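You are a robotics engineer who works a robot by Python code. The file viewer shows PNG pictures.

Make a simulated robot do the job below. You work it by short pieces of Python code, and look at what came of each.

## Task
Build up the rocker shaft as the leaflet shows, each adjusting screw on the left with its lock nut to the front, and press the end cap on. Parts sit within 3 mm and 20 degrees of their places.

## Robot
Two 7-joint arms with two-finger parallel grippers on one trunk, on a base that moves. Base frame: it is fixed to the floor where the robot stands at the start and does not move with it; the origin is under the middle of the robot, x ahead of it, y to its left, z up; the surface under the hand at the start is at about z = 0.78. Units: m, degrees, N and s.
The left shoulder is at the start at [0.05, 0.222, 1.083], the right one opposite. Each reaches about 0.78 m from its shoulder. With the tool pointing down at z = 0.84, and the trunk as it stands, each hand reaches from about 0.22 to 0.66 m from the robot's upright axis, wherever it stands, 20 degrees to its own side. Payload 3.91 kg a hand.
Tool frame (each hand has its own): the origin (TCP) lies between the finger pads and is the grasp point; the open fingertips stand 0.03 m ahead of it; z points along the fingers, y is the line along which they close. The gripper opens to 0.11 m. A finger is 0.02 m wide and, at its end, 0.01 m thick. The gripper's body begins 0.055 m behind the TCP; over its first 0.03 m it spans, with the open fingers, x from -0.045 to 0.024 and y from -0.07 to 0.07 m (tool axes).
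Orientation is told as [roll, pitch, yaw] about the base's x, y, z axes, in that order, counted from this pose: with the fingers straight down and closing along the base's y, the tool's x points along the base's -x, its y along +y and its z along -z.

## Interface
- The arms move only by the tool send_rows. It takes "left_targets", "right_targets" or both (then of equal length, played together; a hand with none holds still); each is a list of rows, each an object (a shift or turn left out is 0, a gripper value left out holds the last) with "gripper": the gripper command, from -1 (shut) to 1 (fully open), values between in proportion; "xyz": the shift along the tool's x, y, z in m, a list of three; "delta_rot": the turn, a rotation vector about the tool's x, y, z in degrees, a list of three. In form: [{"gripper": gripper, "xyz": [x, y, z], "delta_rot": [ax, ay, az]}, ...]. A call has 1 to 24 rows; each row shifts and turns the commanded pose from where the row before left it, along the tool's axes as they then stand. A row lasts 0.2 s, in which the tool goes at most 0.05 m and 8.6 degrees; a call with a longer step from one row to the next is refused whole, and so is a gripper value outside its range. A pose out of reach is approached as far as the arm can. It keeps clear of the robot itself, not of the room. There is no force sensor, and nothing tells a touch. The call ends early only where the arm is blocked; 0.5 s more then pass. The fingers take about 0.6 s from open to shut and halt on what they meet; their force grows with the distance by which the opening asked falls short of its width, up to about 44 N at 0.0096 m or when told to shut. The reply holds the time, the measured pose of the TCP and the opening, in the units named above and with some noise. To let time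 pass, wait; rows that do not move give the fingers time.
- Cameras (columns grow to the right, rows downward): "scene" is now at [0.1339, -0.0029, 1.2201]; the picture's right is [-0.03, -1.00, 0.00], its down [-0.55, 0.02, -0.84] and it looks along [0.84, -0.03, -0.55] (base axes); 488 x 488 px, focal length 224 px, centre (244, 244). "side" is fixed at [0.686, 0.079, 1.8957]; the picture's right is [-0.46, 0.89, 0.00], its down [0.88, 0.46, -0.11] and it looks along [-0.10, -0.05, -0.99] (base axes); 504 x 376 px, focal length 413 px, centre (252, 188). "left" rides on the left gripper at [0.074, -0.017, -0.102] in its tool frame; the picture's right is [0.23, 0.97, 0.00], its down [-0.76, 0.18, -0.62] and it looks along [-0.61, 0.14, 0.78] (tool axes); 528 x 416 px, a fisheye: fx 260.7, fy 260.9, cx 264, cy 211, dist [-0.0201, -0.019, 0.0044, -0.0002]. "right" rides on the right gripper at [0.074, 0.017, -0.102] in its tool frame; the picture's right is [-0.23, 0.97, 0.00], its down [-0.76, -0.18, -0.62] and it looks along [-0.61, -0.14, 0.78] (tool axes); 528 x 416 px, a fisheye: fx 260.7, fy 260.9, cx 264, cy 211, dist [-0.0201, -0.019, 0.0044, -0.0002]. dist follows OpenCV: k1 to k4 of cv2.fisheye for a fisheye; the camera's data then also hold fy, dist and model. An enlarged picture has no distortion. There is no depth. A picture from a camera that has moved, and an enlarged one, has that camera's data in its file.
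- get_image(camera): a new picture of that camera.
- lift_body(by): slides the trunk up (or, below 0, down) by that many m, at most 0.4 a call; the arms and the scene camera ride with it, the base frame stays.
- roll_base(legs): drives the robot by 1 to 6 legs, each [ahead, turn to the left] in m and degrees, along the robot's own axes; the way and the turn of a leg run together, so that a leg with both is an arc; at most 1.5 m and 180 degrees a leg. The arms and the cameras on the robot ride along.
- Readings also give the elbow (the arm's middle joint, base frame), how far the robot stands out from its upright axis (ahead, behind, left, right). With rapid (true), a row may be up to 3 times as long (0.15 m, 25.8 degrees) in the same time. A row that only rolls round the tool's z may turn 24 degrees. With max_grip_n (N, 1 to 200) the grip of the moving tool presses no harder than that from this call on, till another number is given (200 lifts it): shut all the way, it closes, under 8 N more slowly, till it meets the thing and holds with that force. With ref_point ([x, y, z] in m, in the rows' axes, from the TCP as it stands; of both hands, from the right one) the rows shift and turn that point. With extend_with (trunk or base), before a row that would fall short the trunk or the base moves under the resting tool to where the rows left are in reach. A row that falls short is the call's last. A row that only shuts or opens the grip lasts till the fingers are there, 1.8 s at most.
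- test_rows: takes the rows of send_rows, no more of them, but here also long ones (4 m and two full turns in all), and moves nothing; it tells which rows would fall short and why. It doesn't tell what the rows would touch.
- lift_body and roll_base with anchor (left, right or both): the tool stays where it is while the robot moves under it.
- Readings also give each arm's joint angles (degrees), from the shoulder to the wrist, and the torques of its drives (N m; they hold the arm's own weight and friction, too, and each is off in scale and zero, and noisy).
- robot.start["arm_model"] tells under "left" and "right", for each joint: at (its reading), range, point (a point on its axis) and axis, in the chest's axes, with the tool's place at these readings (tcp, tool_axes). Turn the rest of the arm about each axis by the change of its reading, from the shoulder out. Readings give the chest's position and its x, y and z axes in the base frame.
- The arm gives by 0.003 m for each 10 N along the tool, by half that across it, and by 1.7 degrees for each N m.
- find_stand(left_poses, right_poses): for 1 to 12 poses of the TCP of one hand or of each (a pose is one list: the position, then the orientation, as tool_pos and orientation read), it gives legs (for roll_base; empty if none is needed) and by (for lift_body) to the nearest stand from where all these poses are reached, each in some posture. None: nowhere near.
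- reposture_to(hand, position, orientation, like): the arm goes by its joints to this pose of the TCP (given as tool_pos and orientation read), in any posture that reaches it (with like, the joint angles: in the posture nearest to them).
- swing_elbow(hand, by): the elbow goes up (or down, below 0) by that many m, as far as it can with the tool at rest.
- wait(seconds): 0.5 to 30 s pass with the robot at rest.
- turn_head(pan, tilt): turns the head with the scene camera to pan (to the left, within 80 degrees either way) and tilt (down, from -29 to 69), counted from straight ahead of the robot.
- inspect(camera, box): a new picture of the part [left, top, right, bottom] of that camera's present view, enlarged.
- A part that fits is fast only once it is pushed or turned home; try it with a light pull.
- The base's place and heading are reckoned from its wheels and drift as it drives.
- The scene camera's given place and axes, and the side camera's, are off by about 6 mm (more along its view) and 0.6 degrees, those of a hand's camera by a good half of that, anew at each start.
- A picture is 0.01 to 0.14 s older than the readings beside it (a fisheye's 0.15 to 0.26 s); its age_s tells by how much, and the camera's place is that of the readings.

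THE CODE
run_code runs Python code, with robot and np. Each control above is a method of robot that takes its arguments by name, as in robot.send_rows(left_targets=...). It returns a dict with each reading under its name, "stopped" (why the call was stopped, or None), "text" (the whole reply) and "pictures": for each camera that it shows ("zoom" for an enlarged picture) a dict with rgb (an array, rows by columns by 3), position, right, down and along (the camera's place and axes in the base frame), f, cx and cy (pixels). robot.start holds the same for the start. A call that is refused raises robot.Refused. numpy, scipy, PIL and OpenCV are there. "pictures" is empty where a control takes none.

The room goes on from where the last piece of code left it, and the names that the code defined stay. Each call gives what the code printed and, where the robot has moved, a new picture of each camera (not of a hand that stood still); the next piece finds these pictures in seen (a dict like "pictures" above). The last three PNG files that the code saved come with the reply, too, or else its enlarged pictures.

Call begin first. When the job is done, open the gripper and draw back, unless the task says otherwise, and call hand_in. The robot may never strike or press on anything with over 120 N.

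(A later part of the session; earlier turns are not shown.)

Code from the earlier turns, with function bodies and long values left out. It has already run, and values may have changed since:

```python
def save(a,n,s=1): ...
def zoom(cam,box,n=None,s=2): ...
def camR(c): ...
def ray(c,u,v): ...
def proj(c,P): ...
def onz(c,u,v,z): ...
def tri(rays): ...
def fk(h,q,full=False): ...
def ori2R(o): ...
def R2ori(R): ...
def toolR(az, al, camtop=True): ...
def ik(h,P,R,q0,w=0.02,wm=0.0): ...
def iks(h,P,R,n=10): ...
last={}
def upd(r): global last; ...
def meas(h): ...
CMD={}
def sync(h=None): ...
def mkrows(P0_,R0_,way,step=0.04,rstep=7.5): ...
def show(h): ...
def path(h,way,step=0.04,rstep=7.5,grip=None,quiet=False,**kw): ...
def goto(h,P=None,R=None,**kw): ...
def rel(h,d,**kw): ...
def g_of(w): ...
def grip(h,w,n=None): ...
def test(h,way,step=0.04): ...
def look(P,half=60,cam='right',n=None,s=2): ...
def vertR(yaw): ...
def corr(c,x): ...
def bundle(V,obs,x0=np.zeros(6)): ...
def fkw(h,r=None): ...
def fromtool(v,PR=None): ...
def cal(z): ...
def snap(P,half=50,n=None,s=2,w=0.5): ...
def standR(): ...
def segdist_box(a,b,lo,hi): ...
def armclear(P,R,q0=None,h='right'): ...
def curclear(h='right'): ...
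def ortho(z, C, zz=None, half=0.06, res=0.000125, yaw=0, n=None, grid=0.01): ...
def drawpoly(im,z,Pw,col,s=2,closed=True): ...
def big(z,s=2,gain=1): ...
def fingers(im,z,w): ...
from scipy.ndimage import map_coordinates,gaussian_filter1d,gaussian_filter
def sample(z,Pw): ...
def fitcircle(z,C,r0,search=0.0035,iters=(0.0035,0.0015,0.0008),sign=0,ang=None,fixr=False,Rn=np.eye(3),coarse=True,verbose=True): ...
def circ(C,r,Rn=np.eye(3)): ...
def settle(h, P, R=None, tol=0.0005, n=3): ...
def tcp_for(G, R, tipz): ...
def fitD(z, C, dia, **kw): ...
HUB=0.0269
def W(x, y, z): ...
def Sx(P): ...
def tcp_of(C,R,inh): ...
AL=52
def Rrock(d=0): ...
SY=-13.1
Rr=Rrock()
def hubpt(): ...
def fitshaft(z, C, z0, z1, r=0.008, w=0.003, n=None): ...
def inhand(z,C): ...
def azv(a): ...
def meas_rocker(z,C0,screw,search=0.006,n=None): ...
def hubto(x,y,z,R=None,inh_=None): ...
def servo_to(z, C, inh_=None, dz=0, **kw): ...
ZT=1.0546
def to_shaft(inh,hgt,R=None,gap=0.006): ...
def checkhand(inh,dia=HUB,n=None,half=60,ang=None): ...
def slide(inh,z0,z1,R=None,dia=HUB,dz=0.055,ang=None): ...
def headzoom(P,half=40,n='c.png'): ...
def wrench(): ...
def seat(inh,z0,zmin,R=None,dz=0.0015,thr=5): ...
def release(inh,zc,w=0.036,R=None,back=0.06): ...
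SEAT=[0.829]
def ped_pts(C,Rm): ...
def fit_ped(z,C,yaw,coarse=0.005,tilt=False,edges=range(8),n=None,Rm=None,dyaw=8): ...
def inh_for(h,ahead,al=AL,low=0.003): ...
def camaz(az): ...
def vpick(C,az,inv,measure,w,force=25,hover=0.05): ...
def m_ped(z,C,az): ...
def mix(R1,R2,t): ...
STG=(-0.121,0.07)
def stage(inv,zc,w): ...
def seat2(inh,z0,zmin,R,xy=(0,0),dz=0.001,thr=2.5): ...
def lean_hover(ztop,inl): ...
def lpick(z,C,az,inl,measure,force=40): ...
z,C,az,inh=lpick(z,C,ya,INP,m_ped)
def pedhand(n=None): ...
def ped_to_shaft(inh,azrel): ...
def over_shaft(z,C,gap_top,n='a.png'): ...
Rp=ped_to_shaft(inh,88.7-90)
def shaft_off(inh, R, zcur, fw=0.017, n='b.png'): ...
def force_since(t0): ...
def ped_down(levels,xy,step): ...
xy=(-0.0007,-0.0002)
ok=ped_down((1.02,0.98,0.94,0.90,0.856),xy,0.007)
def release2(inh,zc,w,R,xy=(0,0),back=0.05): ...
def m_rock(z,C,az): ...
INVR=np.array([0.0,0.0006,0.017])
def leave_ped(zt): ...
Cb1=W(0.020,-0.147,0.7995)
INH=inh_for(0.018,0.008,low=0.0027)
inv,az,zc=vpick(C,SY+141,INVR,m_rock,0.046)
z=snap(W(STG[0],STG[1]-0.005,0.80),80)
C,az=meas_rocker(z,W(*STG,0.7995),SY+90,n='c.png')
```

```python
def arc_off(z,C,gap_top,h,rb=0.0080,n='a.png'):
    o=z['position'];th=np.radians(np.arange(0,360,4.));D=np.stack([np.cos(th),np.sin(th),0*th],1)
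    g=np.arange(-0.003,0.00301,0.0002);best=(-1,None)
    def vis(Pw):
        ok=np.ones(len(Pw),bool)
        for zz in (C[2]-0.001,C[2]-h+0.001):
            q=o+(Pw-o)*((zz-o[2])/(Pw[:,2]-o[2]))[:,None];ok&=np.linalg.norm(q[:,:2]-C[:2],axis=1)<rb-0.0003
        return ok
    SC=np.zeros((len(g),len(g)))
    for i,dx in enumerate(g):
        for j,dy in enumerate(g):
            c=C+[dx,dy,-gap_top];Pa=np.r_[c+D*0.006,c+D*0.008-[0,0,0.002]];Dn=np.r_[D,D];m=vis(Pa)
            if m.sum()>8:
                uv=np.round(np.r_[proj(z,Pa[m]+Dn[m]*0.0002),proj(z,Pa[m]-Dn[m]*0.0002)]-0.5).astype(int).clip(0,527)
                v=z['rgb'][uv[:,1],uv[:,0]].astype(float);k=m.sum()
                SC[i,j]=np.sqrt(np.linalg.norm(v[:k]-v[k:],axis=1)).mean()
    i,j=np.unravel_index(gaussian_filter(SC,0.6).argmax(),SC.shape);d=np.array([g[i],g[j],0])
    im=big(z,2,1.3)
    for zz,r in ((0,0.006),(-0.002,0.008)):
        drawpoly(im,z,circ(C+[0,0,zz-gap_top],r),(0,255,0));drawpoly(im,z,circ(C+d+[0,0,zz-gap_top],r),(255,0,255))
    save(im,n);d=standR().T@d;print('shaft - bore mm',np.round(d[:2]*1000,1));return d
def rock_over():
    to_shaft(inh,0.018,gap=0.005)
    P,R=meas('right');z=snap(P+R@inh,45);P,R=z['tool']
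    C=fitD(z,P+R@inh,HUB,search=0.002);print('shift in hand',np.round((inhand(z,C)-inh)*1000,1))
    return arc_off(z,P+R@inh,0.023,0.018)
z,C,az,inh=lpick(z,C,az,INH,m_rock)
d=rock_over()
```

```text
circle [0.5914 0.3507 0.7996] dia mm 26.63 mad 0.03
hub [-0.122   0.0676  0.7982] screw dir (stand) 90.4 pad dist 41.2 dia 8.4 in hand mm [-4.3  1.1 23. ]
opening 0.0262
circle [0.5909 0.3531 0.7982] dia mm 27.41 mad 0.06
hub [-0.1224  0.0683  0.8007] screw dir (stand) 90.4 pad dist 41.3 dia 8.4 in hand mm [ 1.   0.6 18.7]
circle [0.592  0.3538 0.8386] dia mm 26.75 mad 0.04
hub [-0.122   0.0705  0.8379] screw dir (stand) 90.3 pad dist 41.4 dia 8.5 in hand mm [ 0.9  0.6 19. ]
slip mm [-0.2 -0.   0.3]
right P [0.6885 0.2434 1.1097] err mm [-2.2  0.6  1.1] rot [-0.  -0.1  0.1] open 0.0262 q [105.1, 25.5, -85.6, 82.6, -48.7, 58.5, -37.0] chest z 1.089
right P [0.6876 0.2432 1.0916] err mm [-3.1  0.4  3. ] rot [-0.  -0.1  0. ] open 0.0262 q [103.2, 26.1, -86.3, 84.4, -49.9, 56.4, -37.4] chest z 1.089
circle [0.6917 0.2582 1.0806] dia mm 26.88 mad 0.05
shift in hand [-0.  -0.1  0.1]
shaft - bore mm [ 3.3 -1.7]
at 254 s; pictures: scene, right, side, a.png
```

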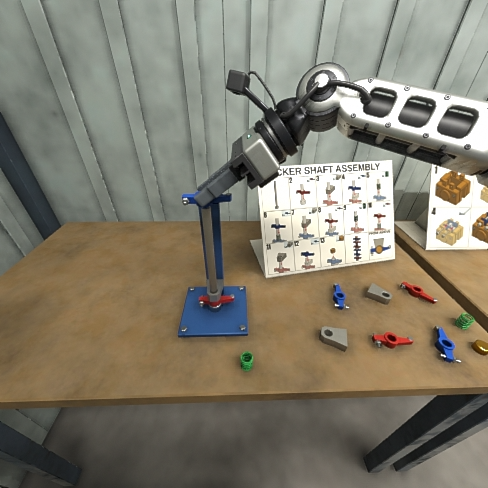

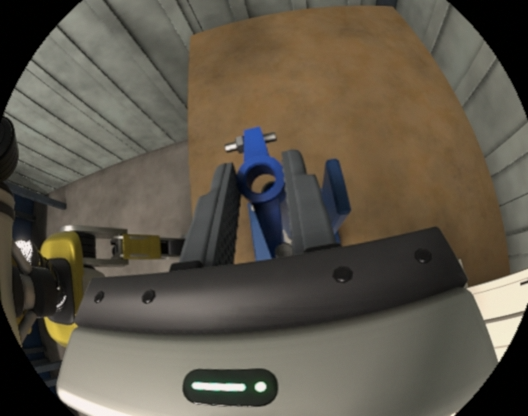

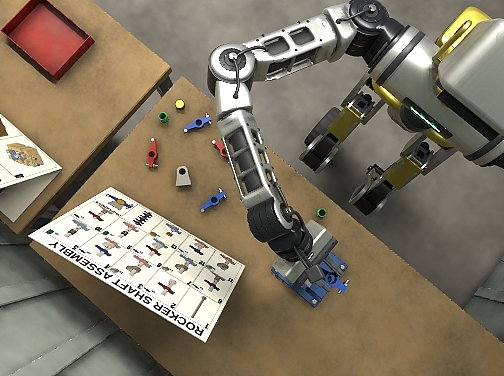

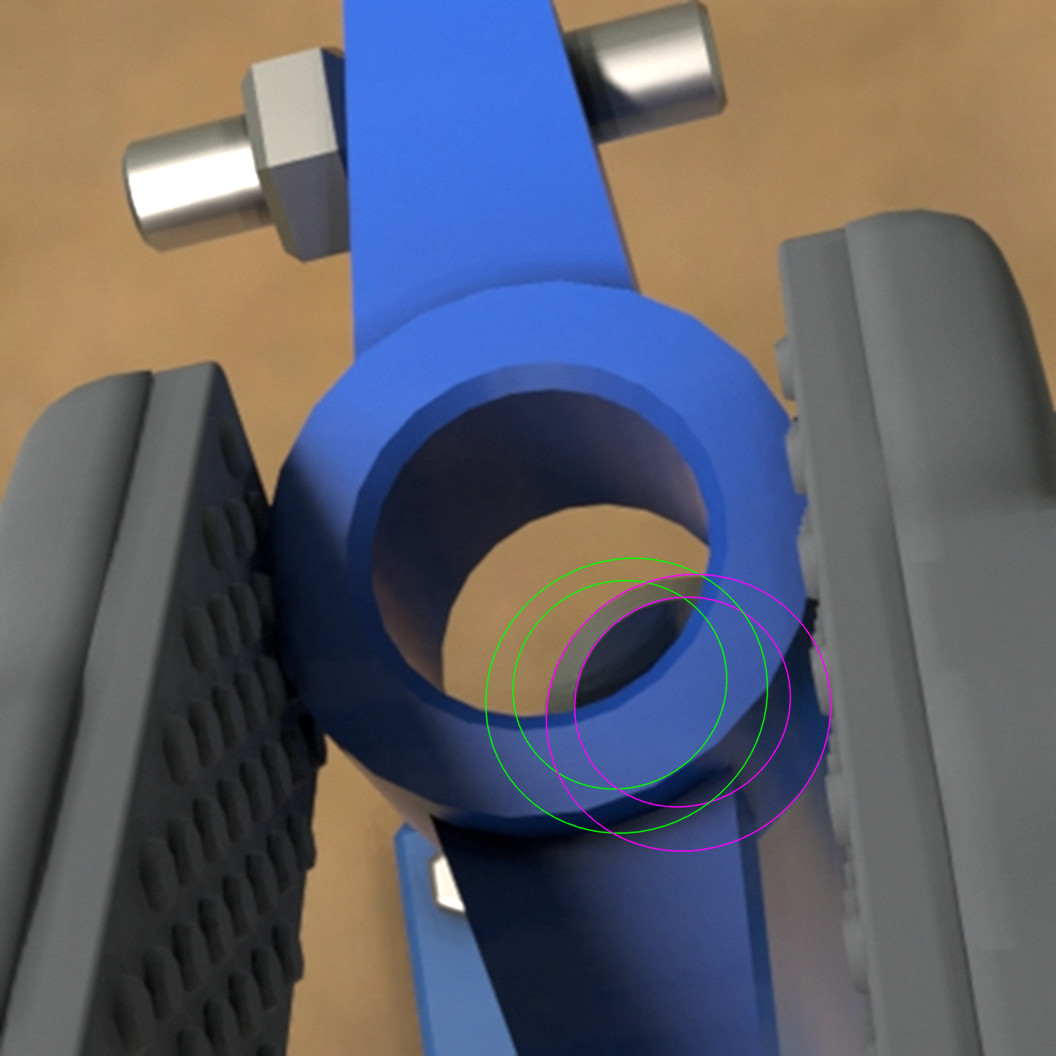

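```python
def rebase(b):
    CMD['right']=(CMD['right'][0]+np.array(b),CMD['right'][1])
def bore_check(inh,h,gap,R,half=45):
    P,Rm_=meas('right');z=snap(P+Rm_@inh,half);P,Rm_=z['tool']
    return arc_off(z,P+Rm_@inh,h+gap,h)
rebase(-standR()@np.array([0.0031,-0.0008,-0.0018]))
path('right',[hubto(0,0,ZT+0.018+0.005,Rr,inh)])
d=bore_check(inh,0.018,0.005,Rr)
headzoom(W(0,0,1.06),30);
```

```text
right P [0.6912 0.2428 1.0891] err mm [0.5 0.  0.5] rot [-0.  -0.1  0. ] open 0.0262 q [102.9, 25.9, -86.3, 83.7, -49.9, 56.6, -37.9] chest z 1.089
shaft - bore mm [ 0.3 -1.2]
at 255 s; pictures: scene, side, a.png, c.png
```

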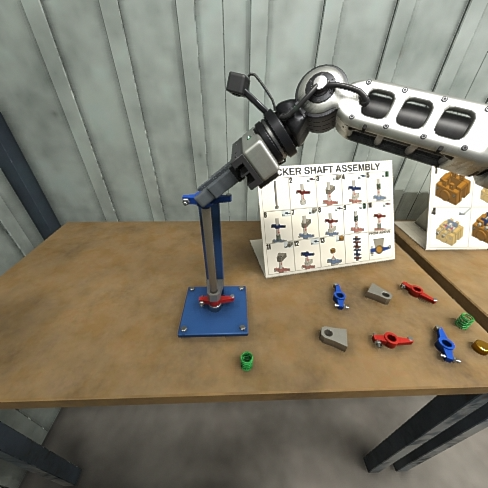

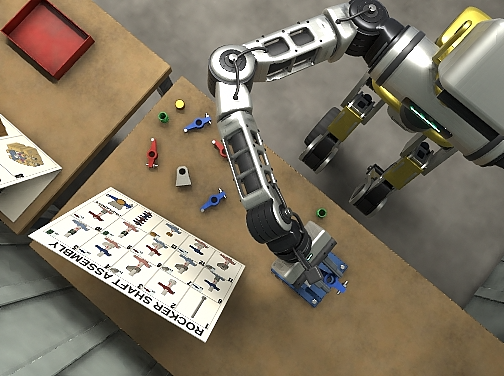

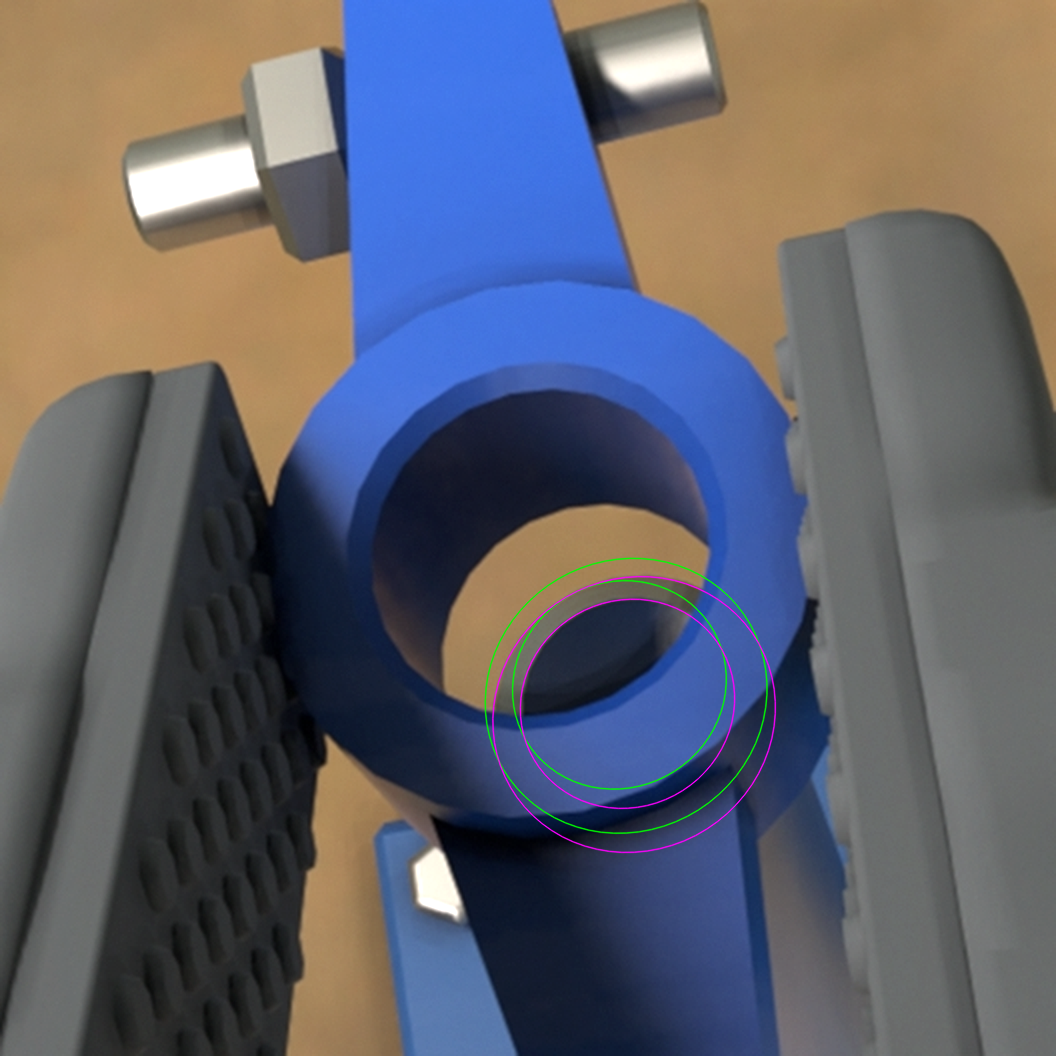

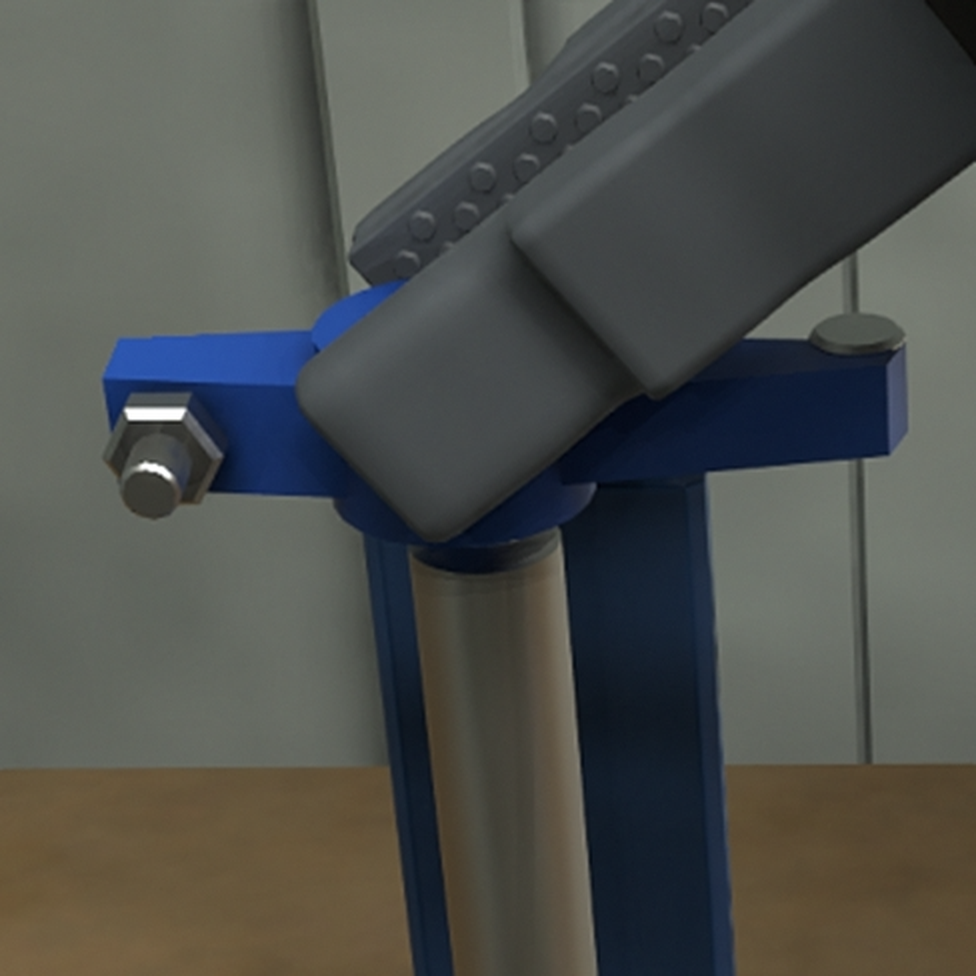

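```python
def align(inh,h,R,d,gap=0.005,half=45,tol=0.0007):
    for i in range(4):
        if np.linalg.norm(d[:2])<tol: return True
        rebase(-standR()@d)
        path('right',[hubto(0,0,ZT+h+gap,R,inh)],quiet=True)
        d=bore_check(inh,h,gap,R,half)
    return np.linalg.norm(d[:2])<tol
def down(inh,levels,step,dia=HUB,R=None,ang=None,lim=1.2):
    R=Rr if R is None else R
    for zz in levels:
        t0=np.array(last['right_joint torques'])
        path('right',[hubto(0,0,zz,R,inh)],step=step,quiet=True)
        P,Rm_=meas('right');z=snap(P+Rm_@inh,60);P,Rm_=z['tool']
        C,r=fitcircle(z,P+Rm_@inh,dia/2,search=0.003,verbose=False,ang=ang);d=(inhand(z,C)-inh)*1000
        F=force_since(t0);e=standR().T@(P-CMD['right'][0])*1000
        print('z %.4f'%zz,'shift',np.round(d,1),'dia %.1f'%(r*2000),'dF',np.round(F,1),'meas-cmd',np.round(e,1))
        im=big(z,2,1.3);drawpoly(im,z,circ(P+Rm_@inh,dia/2),(255,255,0));save(im,'b.png')
        if np.linalg.norm(d)>lim or e[2]>5 or F[2]>9: print('CHECK');return False
    return True
def levels(z0,z1,dz=0.05):
    n=max(1,int(np.ceil((z0-z1)/dz)));return np.linspace(z0,z1,n+1)[1:]
def thread_rocker(zseat):
    if not down(inh,(ZT+0.018,ZT+0.014,ZT+0.008,max(ZT-0.005,zseat+0.005)),0.003): return None
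    if not down(inh,levels(max(ZT-0.005,zseat+0.005),zseat+0.005),0.008): return None
    return seat2(inh,zseat+0.005,zseat-0.006,Rr,thr=4.5)
zs_=None
if align(inh,0.018,Rr,d): zs_=thread_rocker(SEAT[-1]+0.018)
headzoom(W(0,0,0.86),35);
```

```text
shaft - bore mm [-0.9  1. ]
shaft - bore mm [0.2 1.1]
shaft - bore mm [-0.1 -0.4]
z 1.0726 shift [ 0.  -0.1  0. ] dia 26.9 dF [ 1.   1.  -0.8] meas-cmd [ 0.8 -0.4  0.2]
z 1.0686 shift [ 0.  -0.1  0. ] dia 26.9 dF [-0.2 -3.3 -1.2] meas-cmd [ 2.8 -0.7 -1. ]
z 1.0626 shift [ 0.  -0.1  0. ] dia 26.9 dF [-3.2  0.6  3.1] meas-cmd [ 1.4 -0.4  0.1]
z 1.0496 shift [ 0.  -0.1  0. ] dia 26.9 dF [ 2.9 -1.4 -0.9] meas-cmd [ 0.5 -0.2  0.5]
z 1.0055 shift [ 0.1 -0.2  0.1] dia 26.9 dF [-0.9  0.4 -0.1] meas-cmd [ 1.1 -0.7  0.4]
z 0.9613 shift [ 0.  -0.1  0. ] dia 26.8 dF [ 1.6  0.6 -0.8] meas-cmd [ 1.1 -0.5  1.5]
z 0.9172 shift [ 0.  -0.1  0. ] dia 26.8 dF [-0.2 -0.6 -0.2] meas-cmd [ 1.6 -0.1  1.5]
z 0.8730 shift [ 0.  -0.1  0. ] dia 26.9 dF [ 6.   6.3 -0.5] meas-cmd [ 1.2 -2.2  0.3]
seat [(0.872, -2.0), (0.871, -1.5), (0.87, -1.2), (0.869, -1.5), (0.868, -1.6), (0.867, -0.8), (0.866, 0.1), (0.865, 2.5), (0.864, 4.9)]
at 280 s; pictures: scene, right, side, a.png, b.png, c.png
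```

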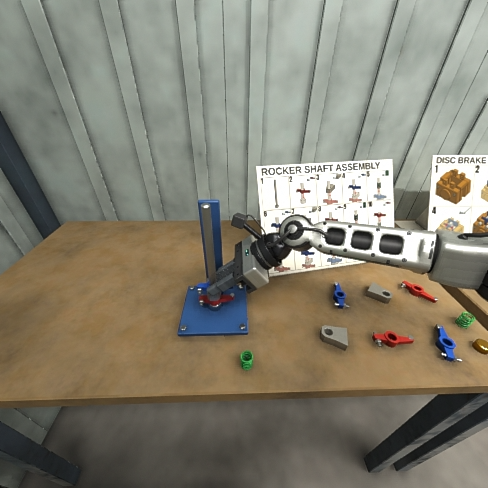

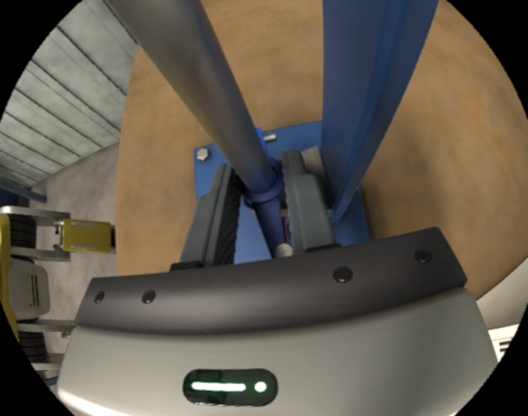

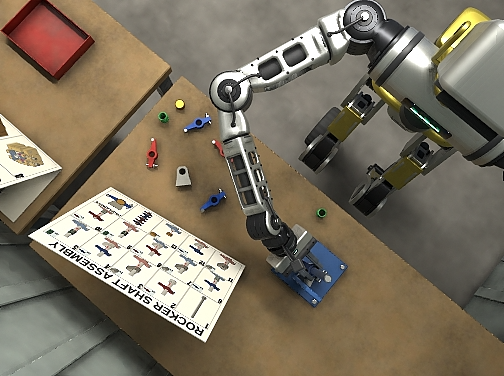

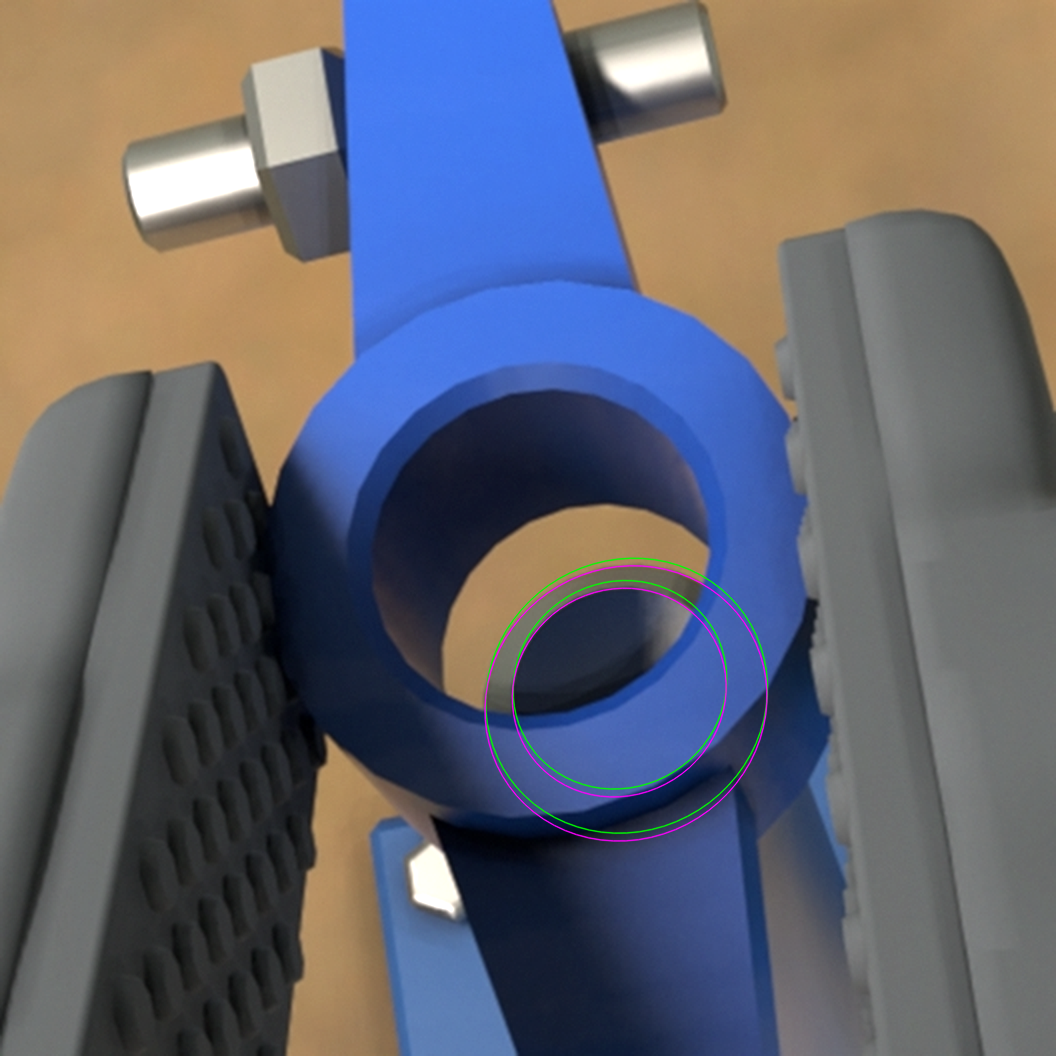

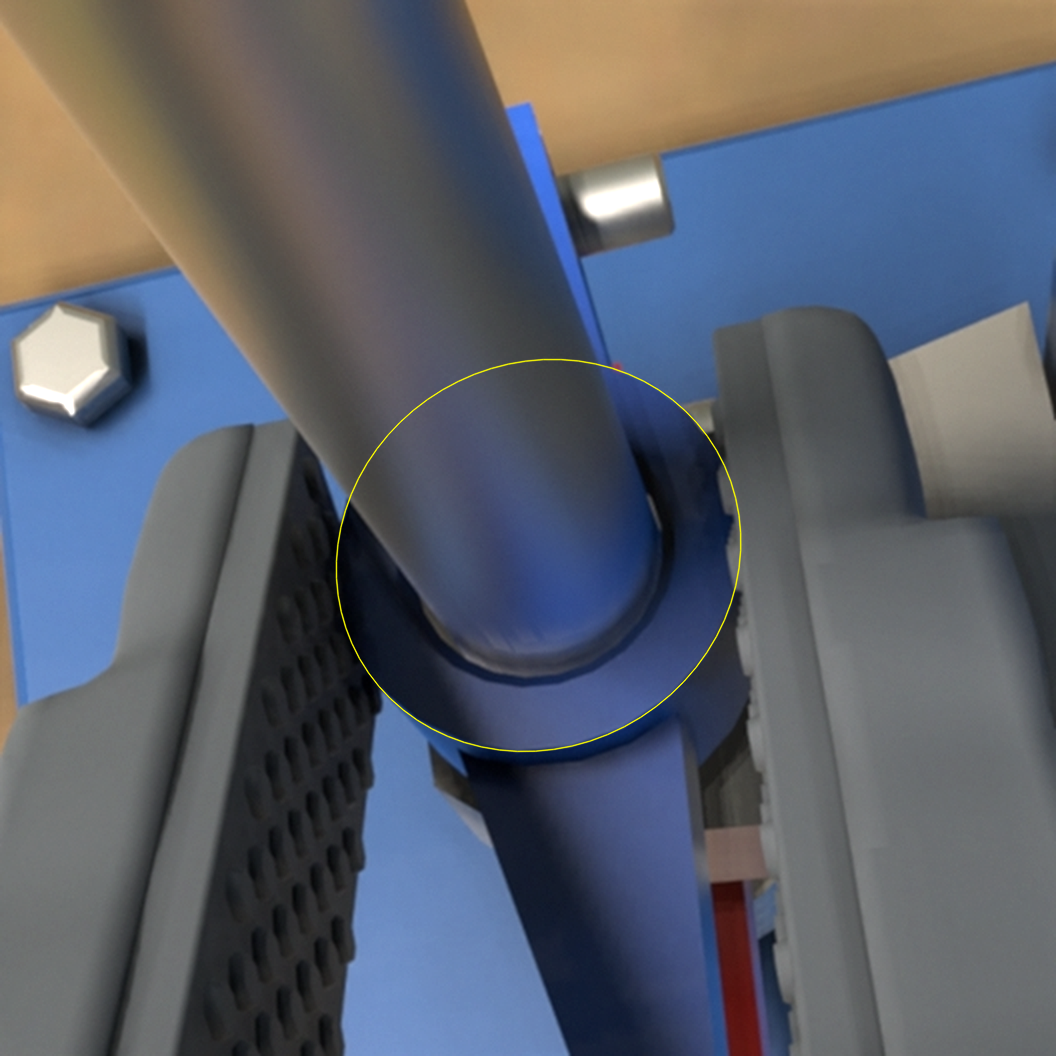

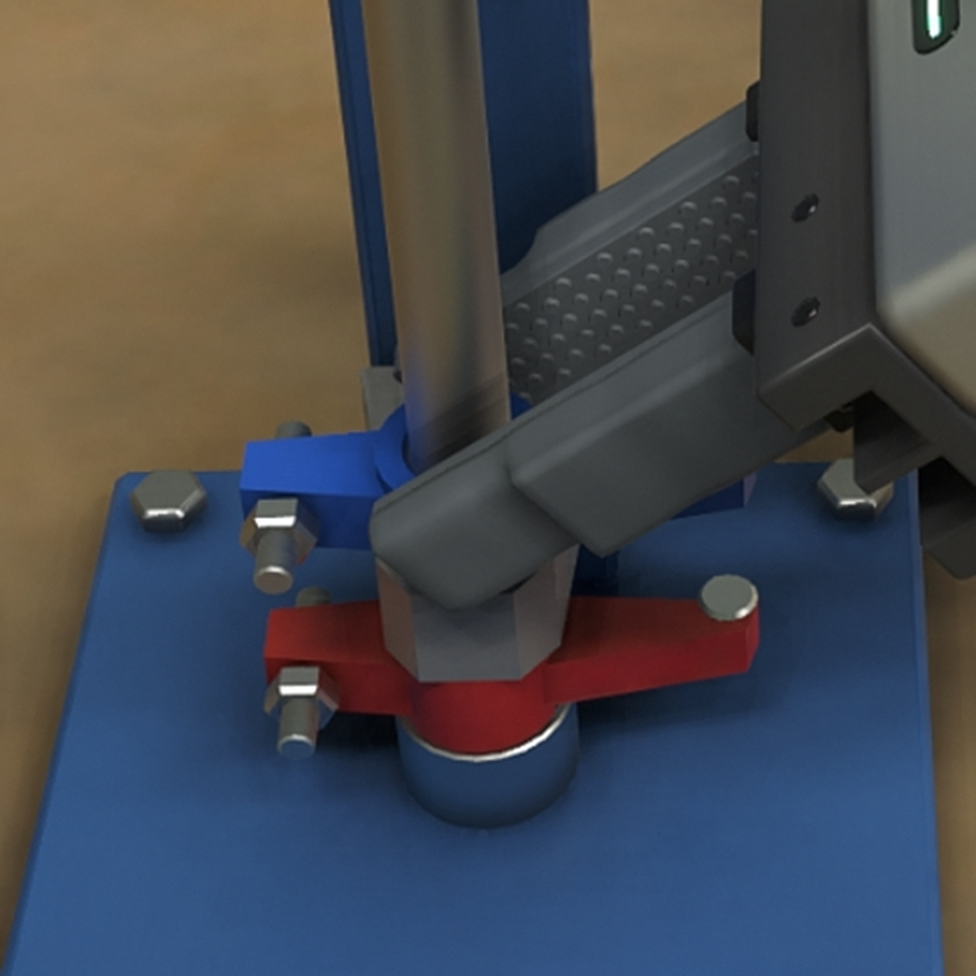

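```python
release2(inh,0.8665,0.036,Rr,back=0.06)
z=snap(W(0,0,0.868),70);C,a=meas_rocker(z,W(0,0,0.868),SY+90,n='c.png');SEAT.append(0.868)
INS=inh_for(0.030,0.008,low=0.004);print(INS)
Cs0=W(-0.130,-0.068,0.8115)
path('right',[hubto(-0.06,-0.08,0.92),hubto(-0.13,-0.075,0.90,Rr,INS),hubto(-0.13,-0.075,0.855,Rr,INS)],step=0.03,grip=g_of(0.046))
z=snap(Cs0,50,'a.png')
ortho(z,Cs0,yaw=SY+90,half=0.025,res=0.00006,n='b.png',grid=0.005);
```

```text
opening 0.0361
right P [0.6779 0.184  0.9072] err mm [ 0.8 -0.3 -0.3] rot [-0.  -0.1  0. ] open 0.0361 q [82.9, 36.4, -92.1, 90.4, -55.2, 45.5, -55.3] chest z 1.0895
circle [0.6957 0.2547 0.868 ] dia mm 26.63 mad 0.07
hub [ 0.0014 -0.0017  0.8664] screw dir (stand) 90.5 pad dist 41.5 dia 8.4 in hand mm [13.6  1.1 82.9]
[0.0094 0.0006 0.0125]
right P [0.5499 0.1987 0.8552] err mm [ 2.9 -0.4 -0.1] rot [-0.  -0.1  0.1] open 0.046 q [83.8, 49.8, -105.1, 120.6, -73.5, 27.7, -38.5] chest z 1.0794
at 286 s; pictures: scene, right, side, c.png, a.png, b.png
```

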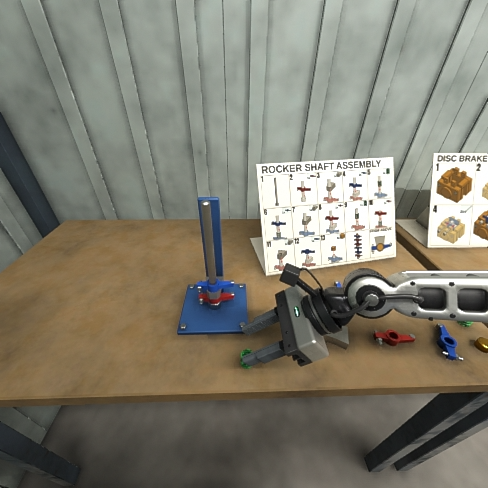

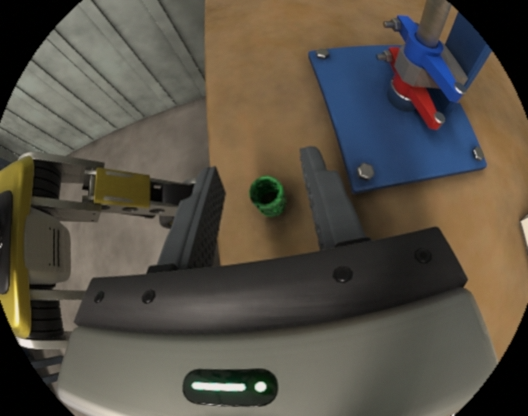

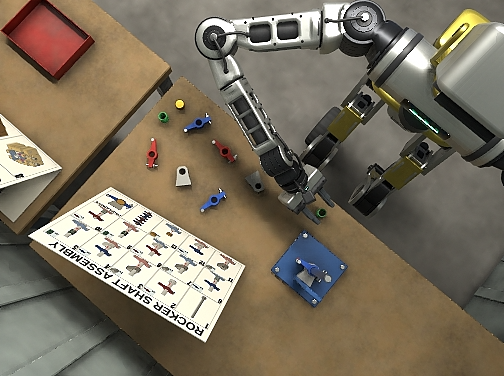

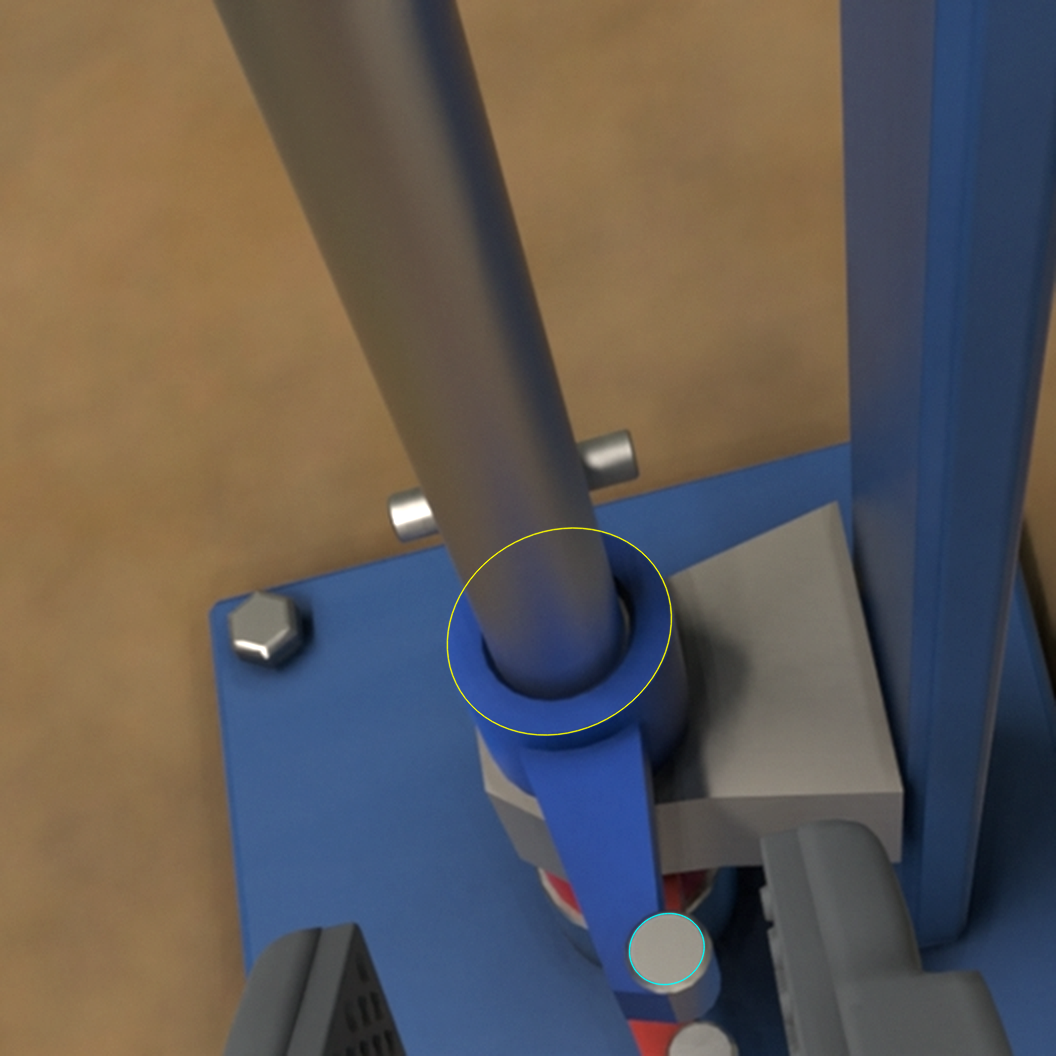

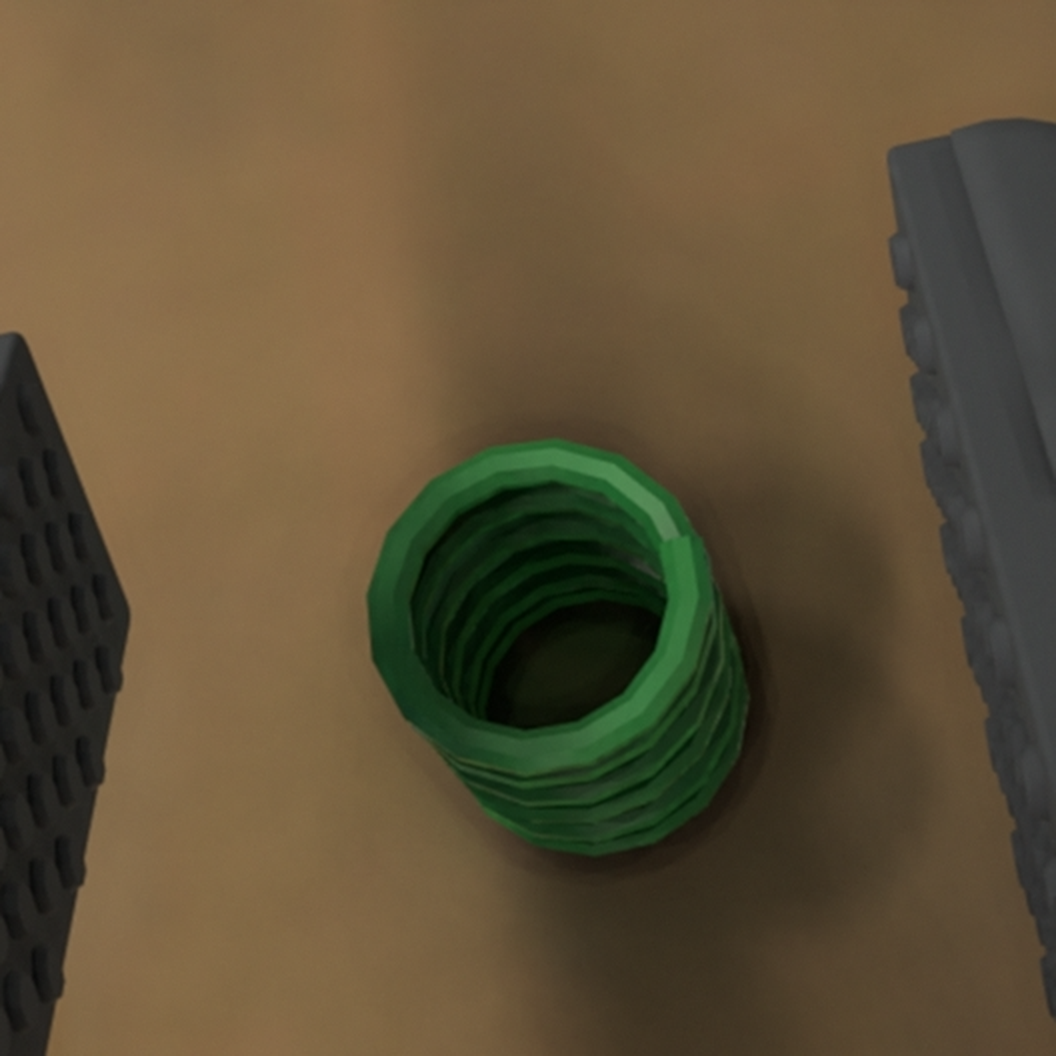

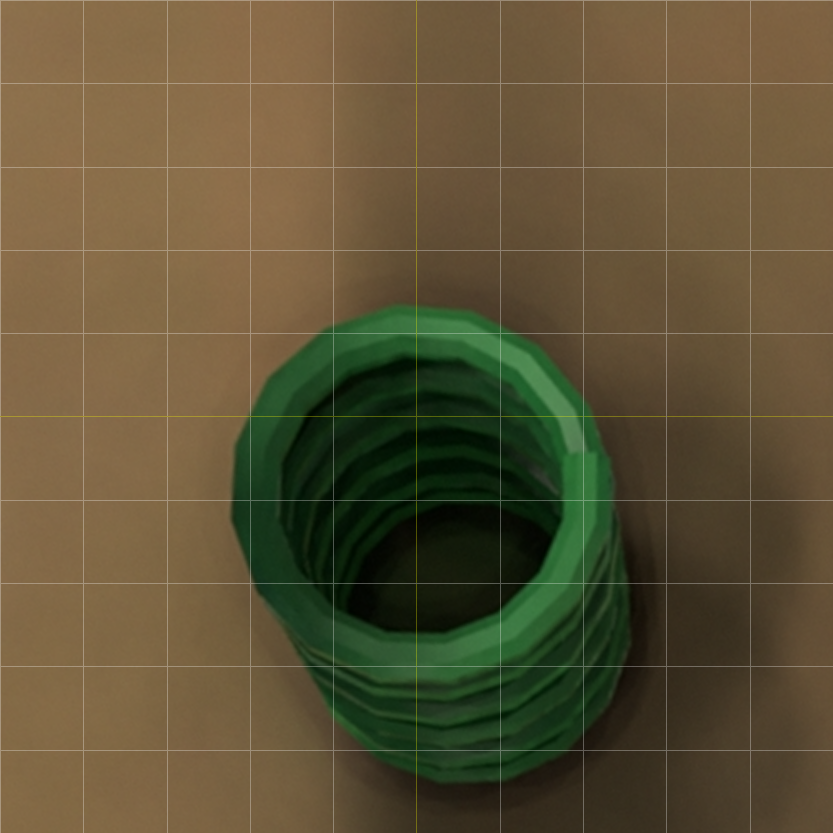

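```python
SPR=0.0227;HS=0.028
def m_spr(z,C,az,n='b.png'):
    C,_=fitcircle(z,C,SPR/2,search=0.006,verbose=False)
    C1,r1=fitcircle(z,C,SPR/2,search=0.001,verbose=False)
    C2,r2=fitcircle(z,C,0.0084,search=0.001,verbose=False)
    o=z['position'];Cm=(C1+C2)/2;C=o+(Cm-o)*(SPR/2+0.0084)/(r1+r2)
    print('spring',Sx(C),'dias %.1f %.1f'%(r1*2000,r2*2000),'centres differ %.1f'%(np.linalg.norm(C1-C2)*1000),'in hand',np.round(inhand(z,C)*1000,1))
    im=big(z,2,1.3);drawpoly(im,z,circ(C,SPR/2),(255,255,0));drawpoly(im,z,circ(C,0.0084),(255,255,0));save(im,n)
    return C,az
INS=inh_for(HS,0.008,low=0.004)
C,_=m_spr(z,Cs0+standR()@[0.0004,-0.0047,-0.002],SY+90)
servo_to(z,C,INS,dz=0.03)
z=snap(C,60);C,az=m_spr(z,C,SY+90)
z,C,az,inh=lpick(z,C,az,INS,m_spr,force=25)
zz=headzoom(C,35)
```

```text
spring [-0.1298 -0.0726  0.8112] dias 22.9 17.0 centres differ 0.1 in hand [-23.7  -2.1  41.2]
right P [0.5465 0.2016 0.8432] err mm [ 1.6 -0.2 -0.4] rot [-0.  -0.1  0. ] open 0.046 q [82.6, 49.3, -106.1, 120.5, -75.3, 26.3, -38.1] chest z 1.0794
spring [-0.1303 -0.0719  0.8096] dias 22.4 16.7 centres differ 0.1 in hand [-16.4   1.6  33.5]
spring [-0.13   -0.0715  0.809 ] dias 22.2 17.1 centres differ 0.5 in hand [ 3.9  1.2 19. ]
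opening 0.022
spring [-0.1312 -0.0713  0.8084] dias 22.2 17.1 centres differ 0.5 in hand [ 7.7  0.1 14.4]
spring [-0.1306 -0.072   0.8497] dias 22.3 17.2 centres differ 0.5 in hand [ 7.9  0.2 14.1]
slip mm [ 0.1  0.1 -0.3]
at 293 s; pictures: scene, right, side, b.png, c.png
```

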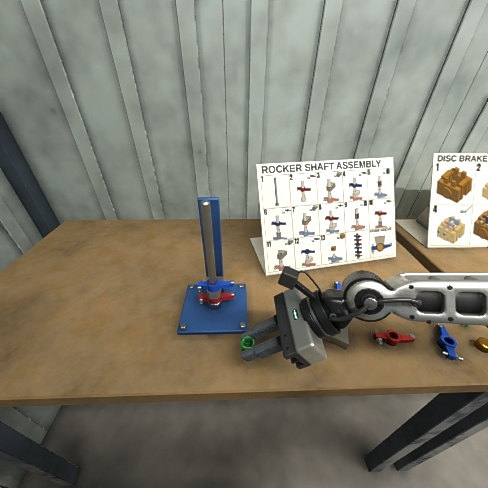

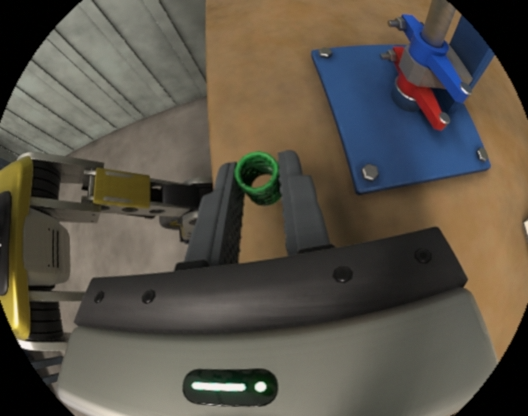

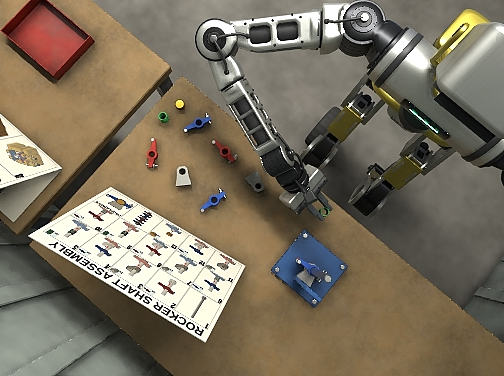

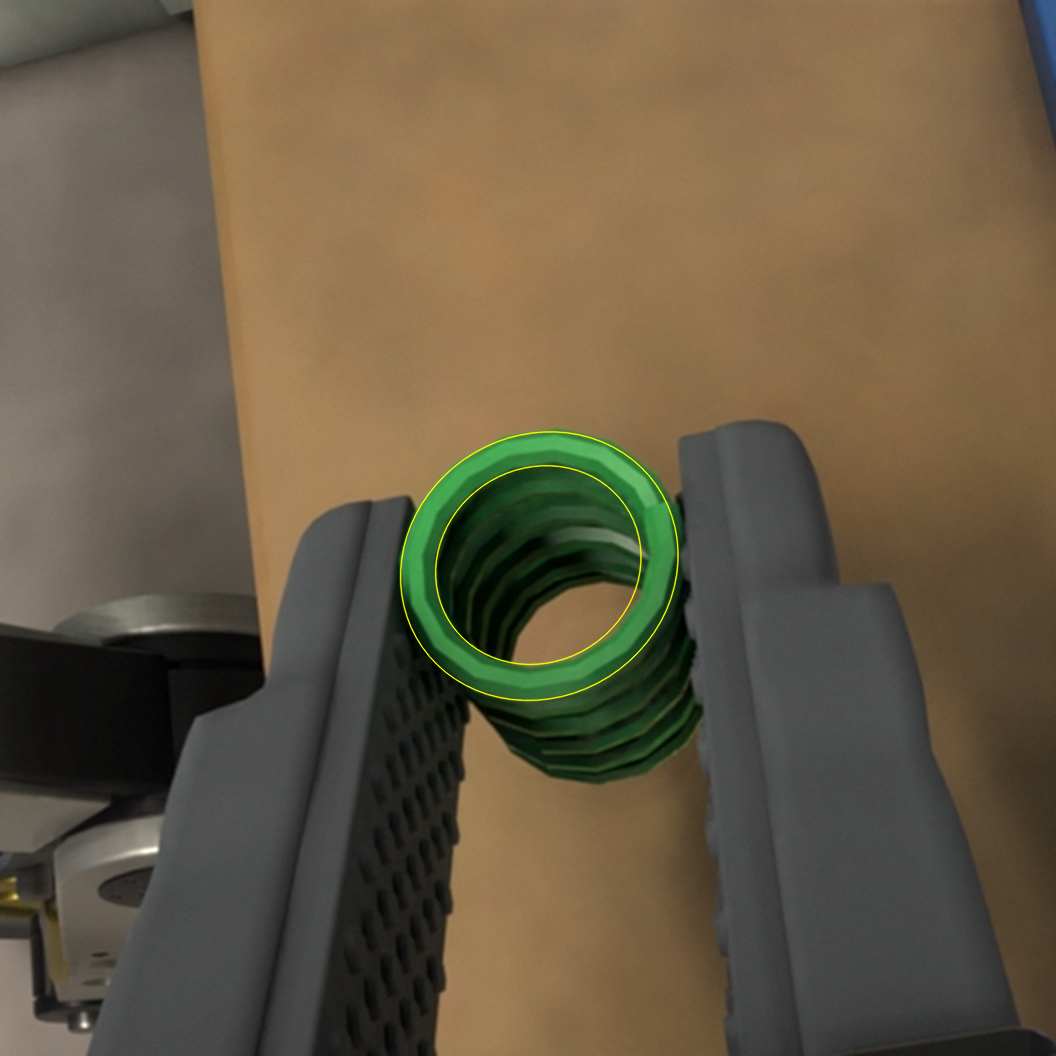

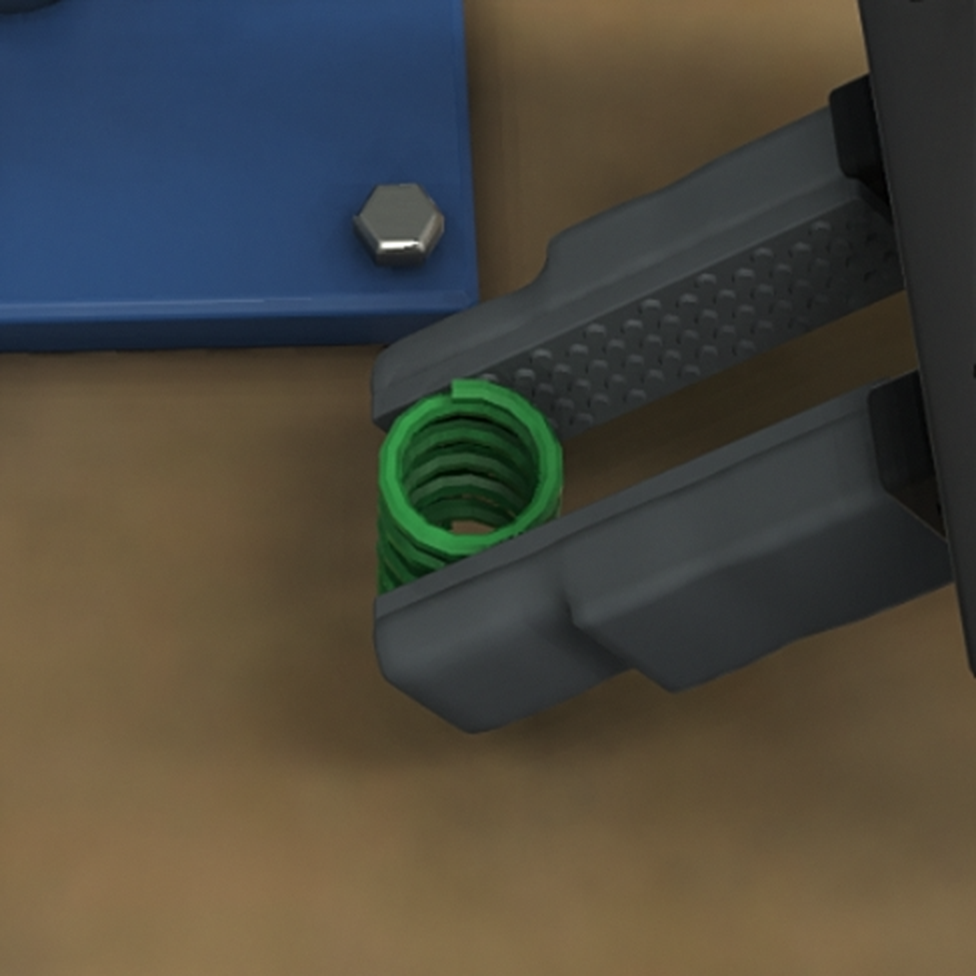

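```python
def shaft_off(inh,R,gap_top,fw=0.017,n='b.png'):
    h=np.r_[R[:2,2],0];h/=np.linalg.norm(h);P0_=CMD['right'][0].copy()
    goto('right',P0_+fw*h,step=0.01,quiet=True)
    P,Rm_=meas('right');z=snap(P+Rm_@inh-fw*h-[0,0,gap_top],40);P,Rm_=z['tool'];hp=P+Rm_@inh
    C0=hp-fw*h-[0,0,gap_top]
    Cz,_=fitcircle(z,C0,0.006,search=0.005,verbose=False)
    Ct=fitD(z,Cz,0.0120,search=0.001)
    print('shaft - bore mm (stand) by size',np.round(standR().T@(Ct-C0)*1000,1),'at set height',np.round(standR().T@(Cz-C0)*1000,1),'meas-cmd',np.round(standR().T@(P-CMD['right'][0])*1000,1))
    im=big(z,2,1.3);drawpoly(im,z,circ(Ct,0.006),(0,255,0));save(im,n)
    goto('right',P0_,step=0.01,quiet=True)
    return standR().T@(Ct-C0),standR().T@(Cz-C0)
to_shaft(inh,HS,gap=0.005)
o1,o2=shaft_off(inh,Rr,HS+0.005)
headzoom(W(0,0,1.06),30);
```

```text
right P [0.6911 0.242  1.1117] err mm [ 0.1 -0.3  1.6] rot [ 0.2 -0.   0.2] open 0.022 q [103.8, 24.6, -81.8, 80.5, -50.8, 61.6, -36.0] chest z 1.0789
right P [0.6911 0.2418 1.09  ] err mm [ 0.1 -0.5 -0.1] rot [ 0.2 -0.1  0.1] open 0.022 q [101.7, 25.5, -82.6, 82.9, -52.3, 59.1, -36.2] chest z 1.079
circle [0.6948 0.257  1.055 ] dia mm 12.04 mad 0.01
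shaft - bore mm (stand) by size [-0.3 -0.7  0.5] at set height [-0.3 -0.6  0. ] meas-cmd [ 0.6 -0.1  0.4]
at 300 s; pictures: scene, right, side, b.png, c.png
```

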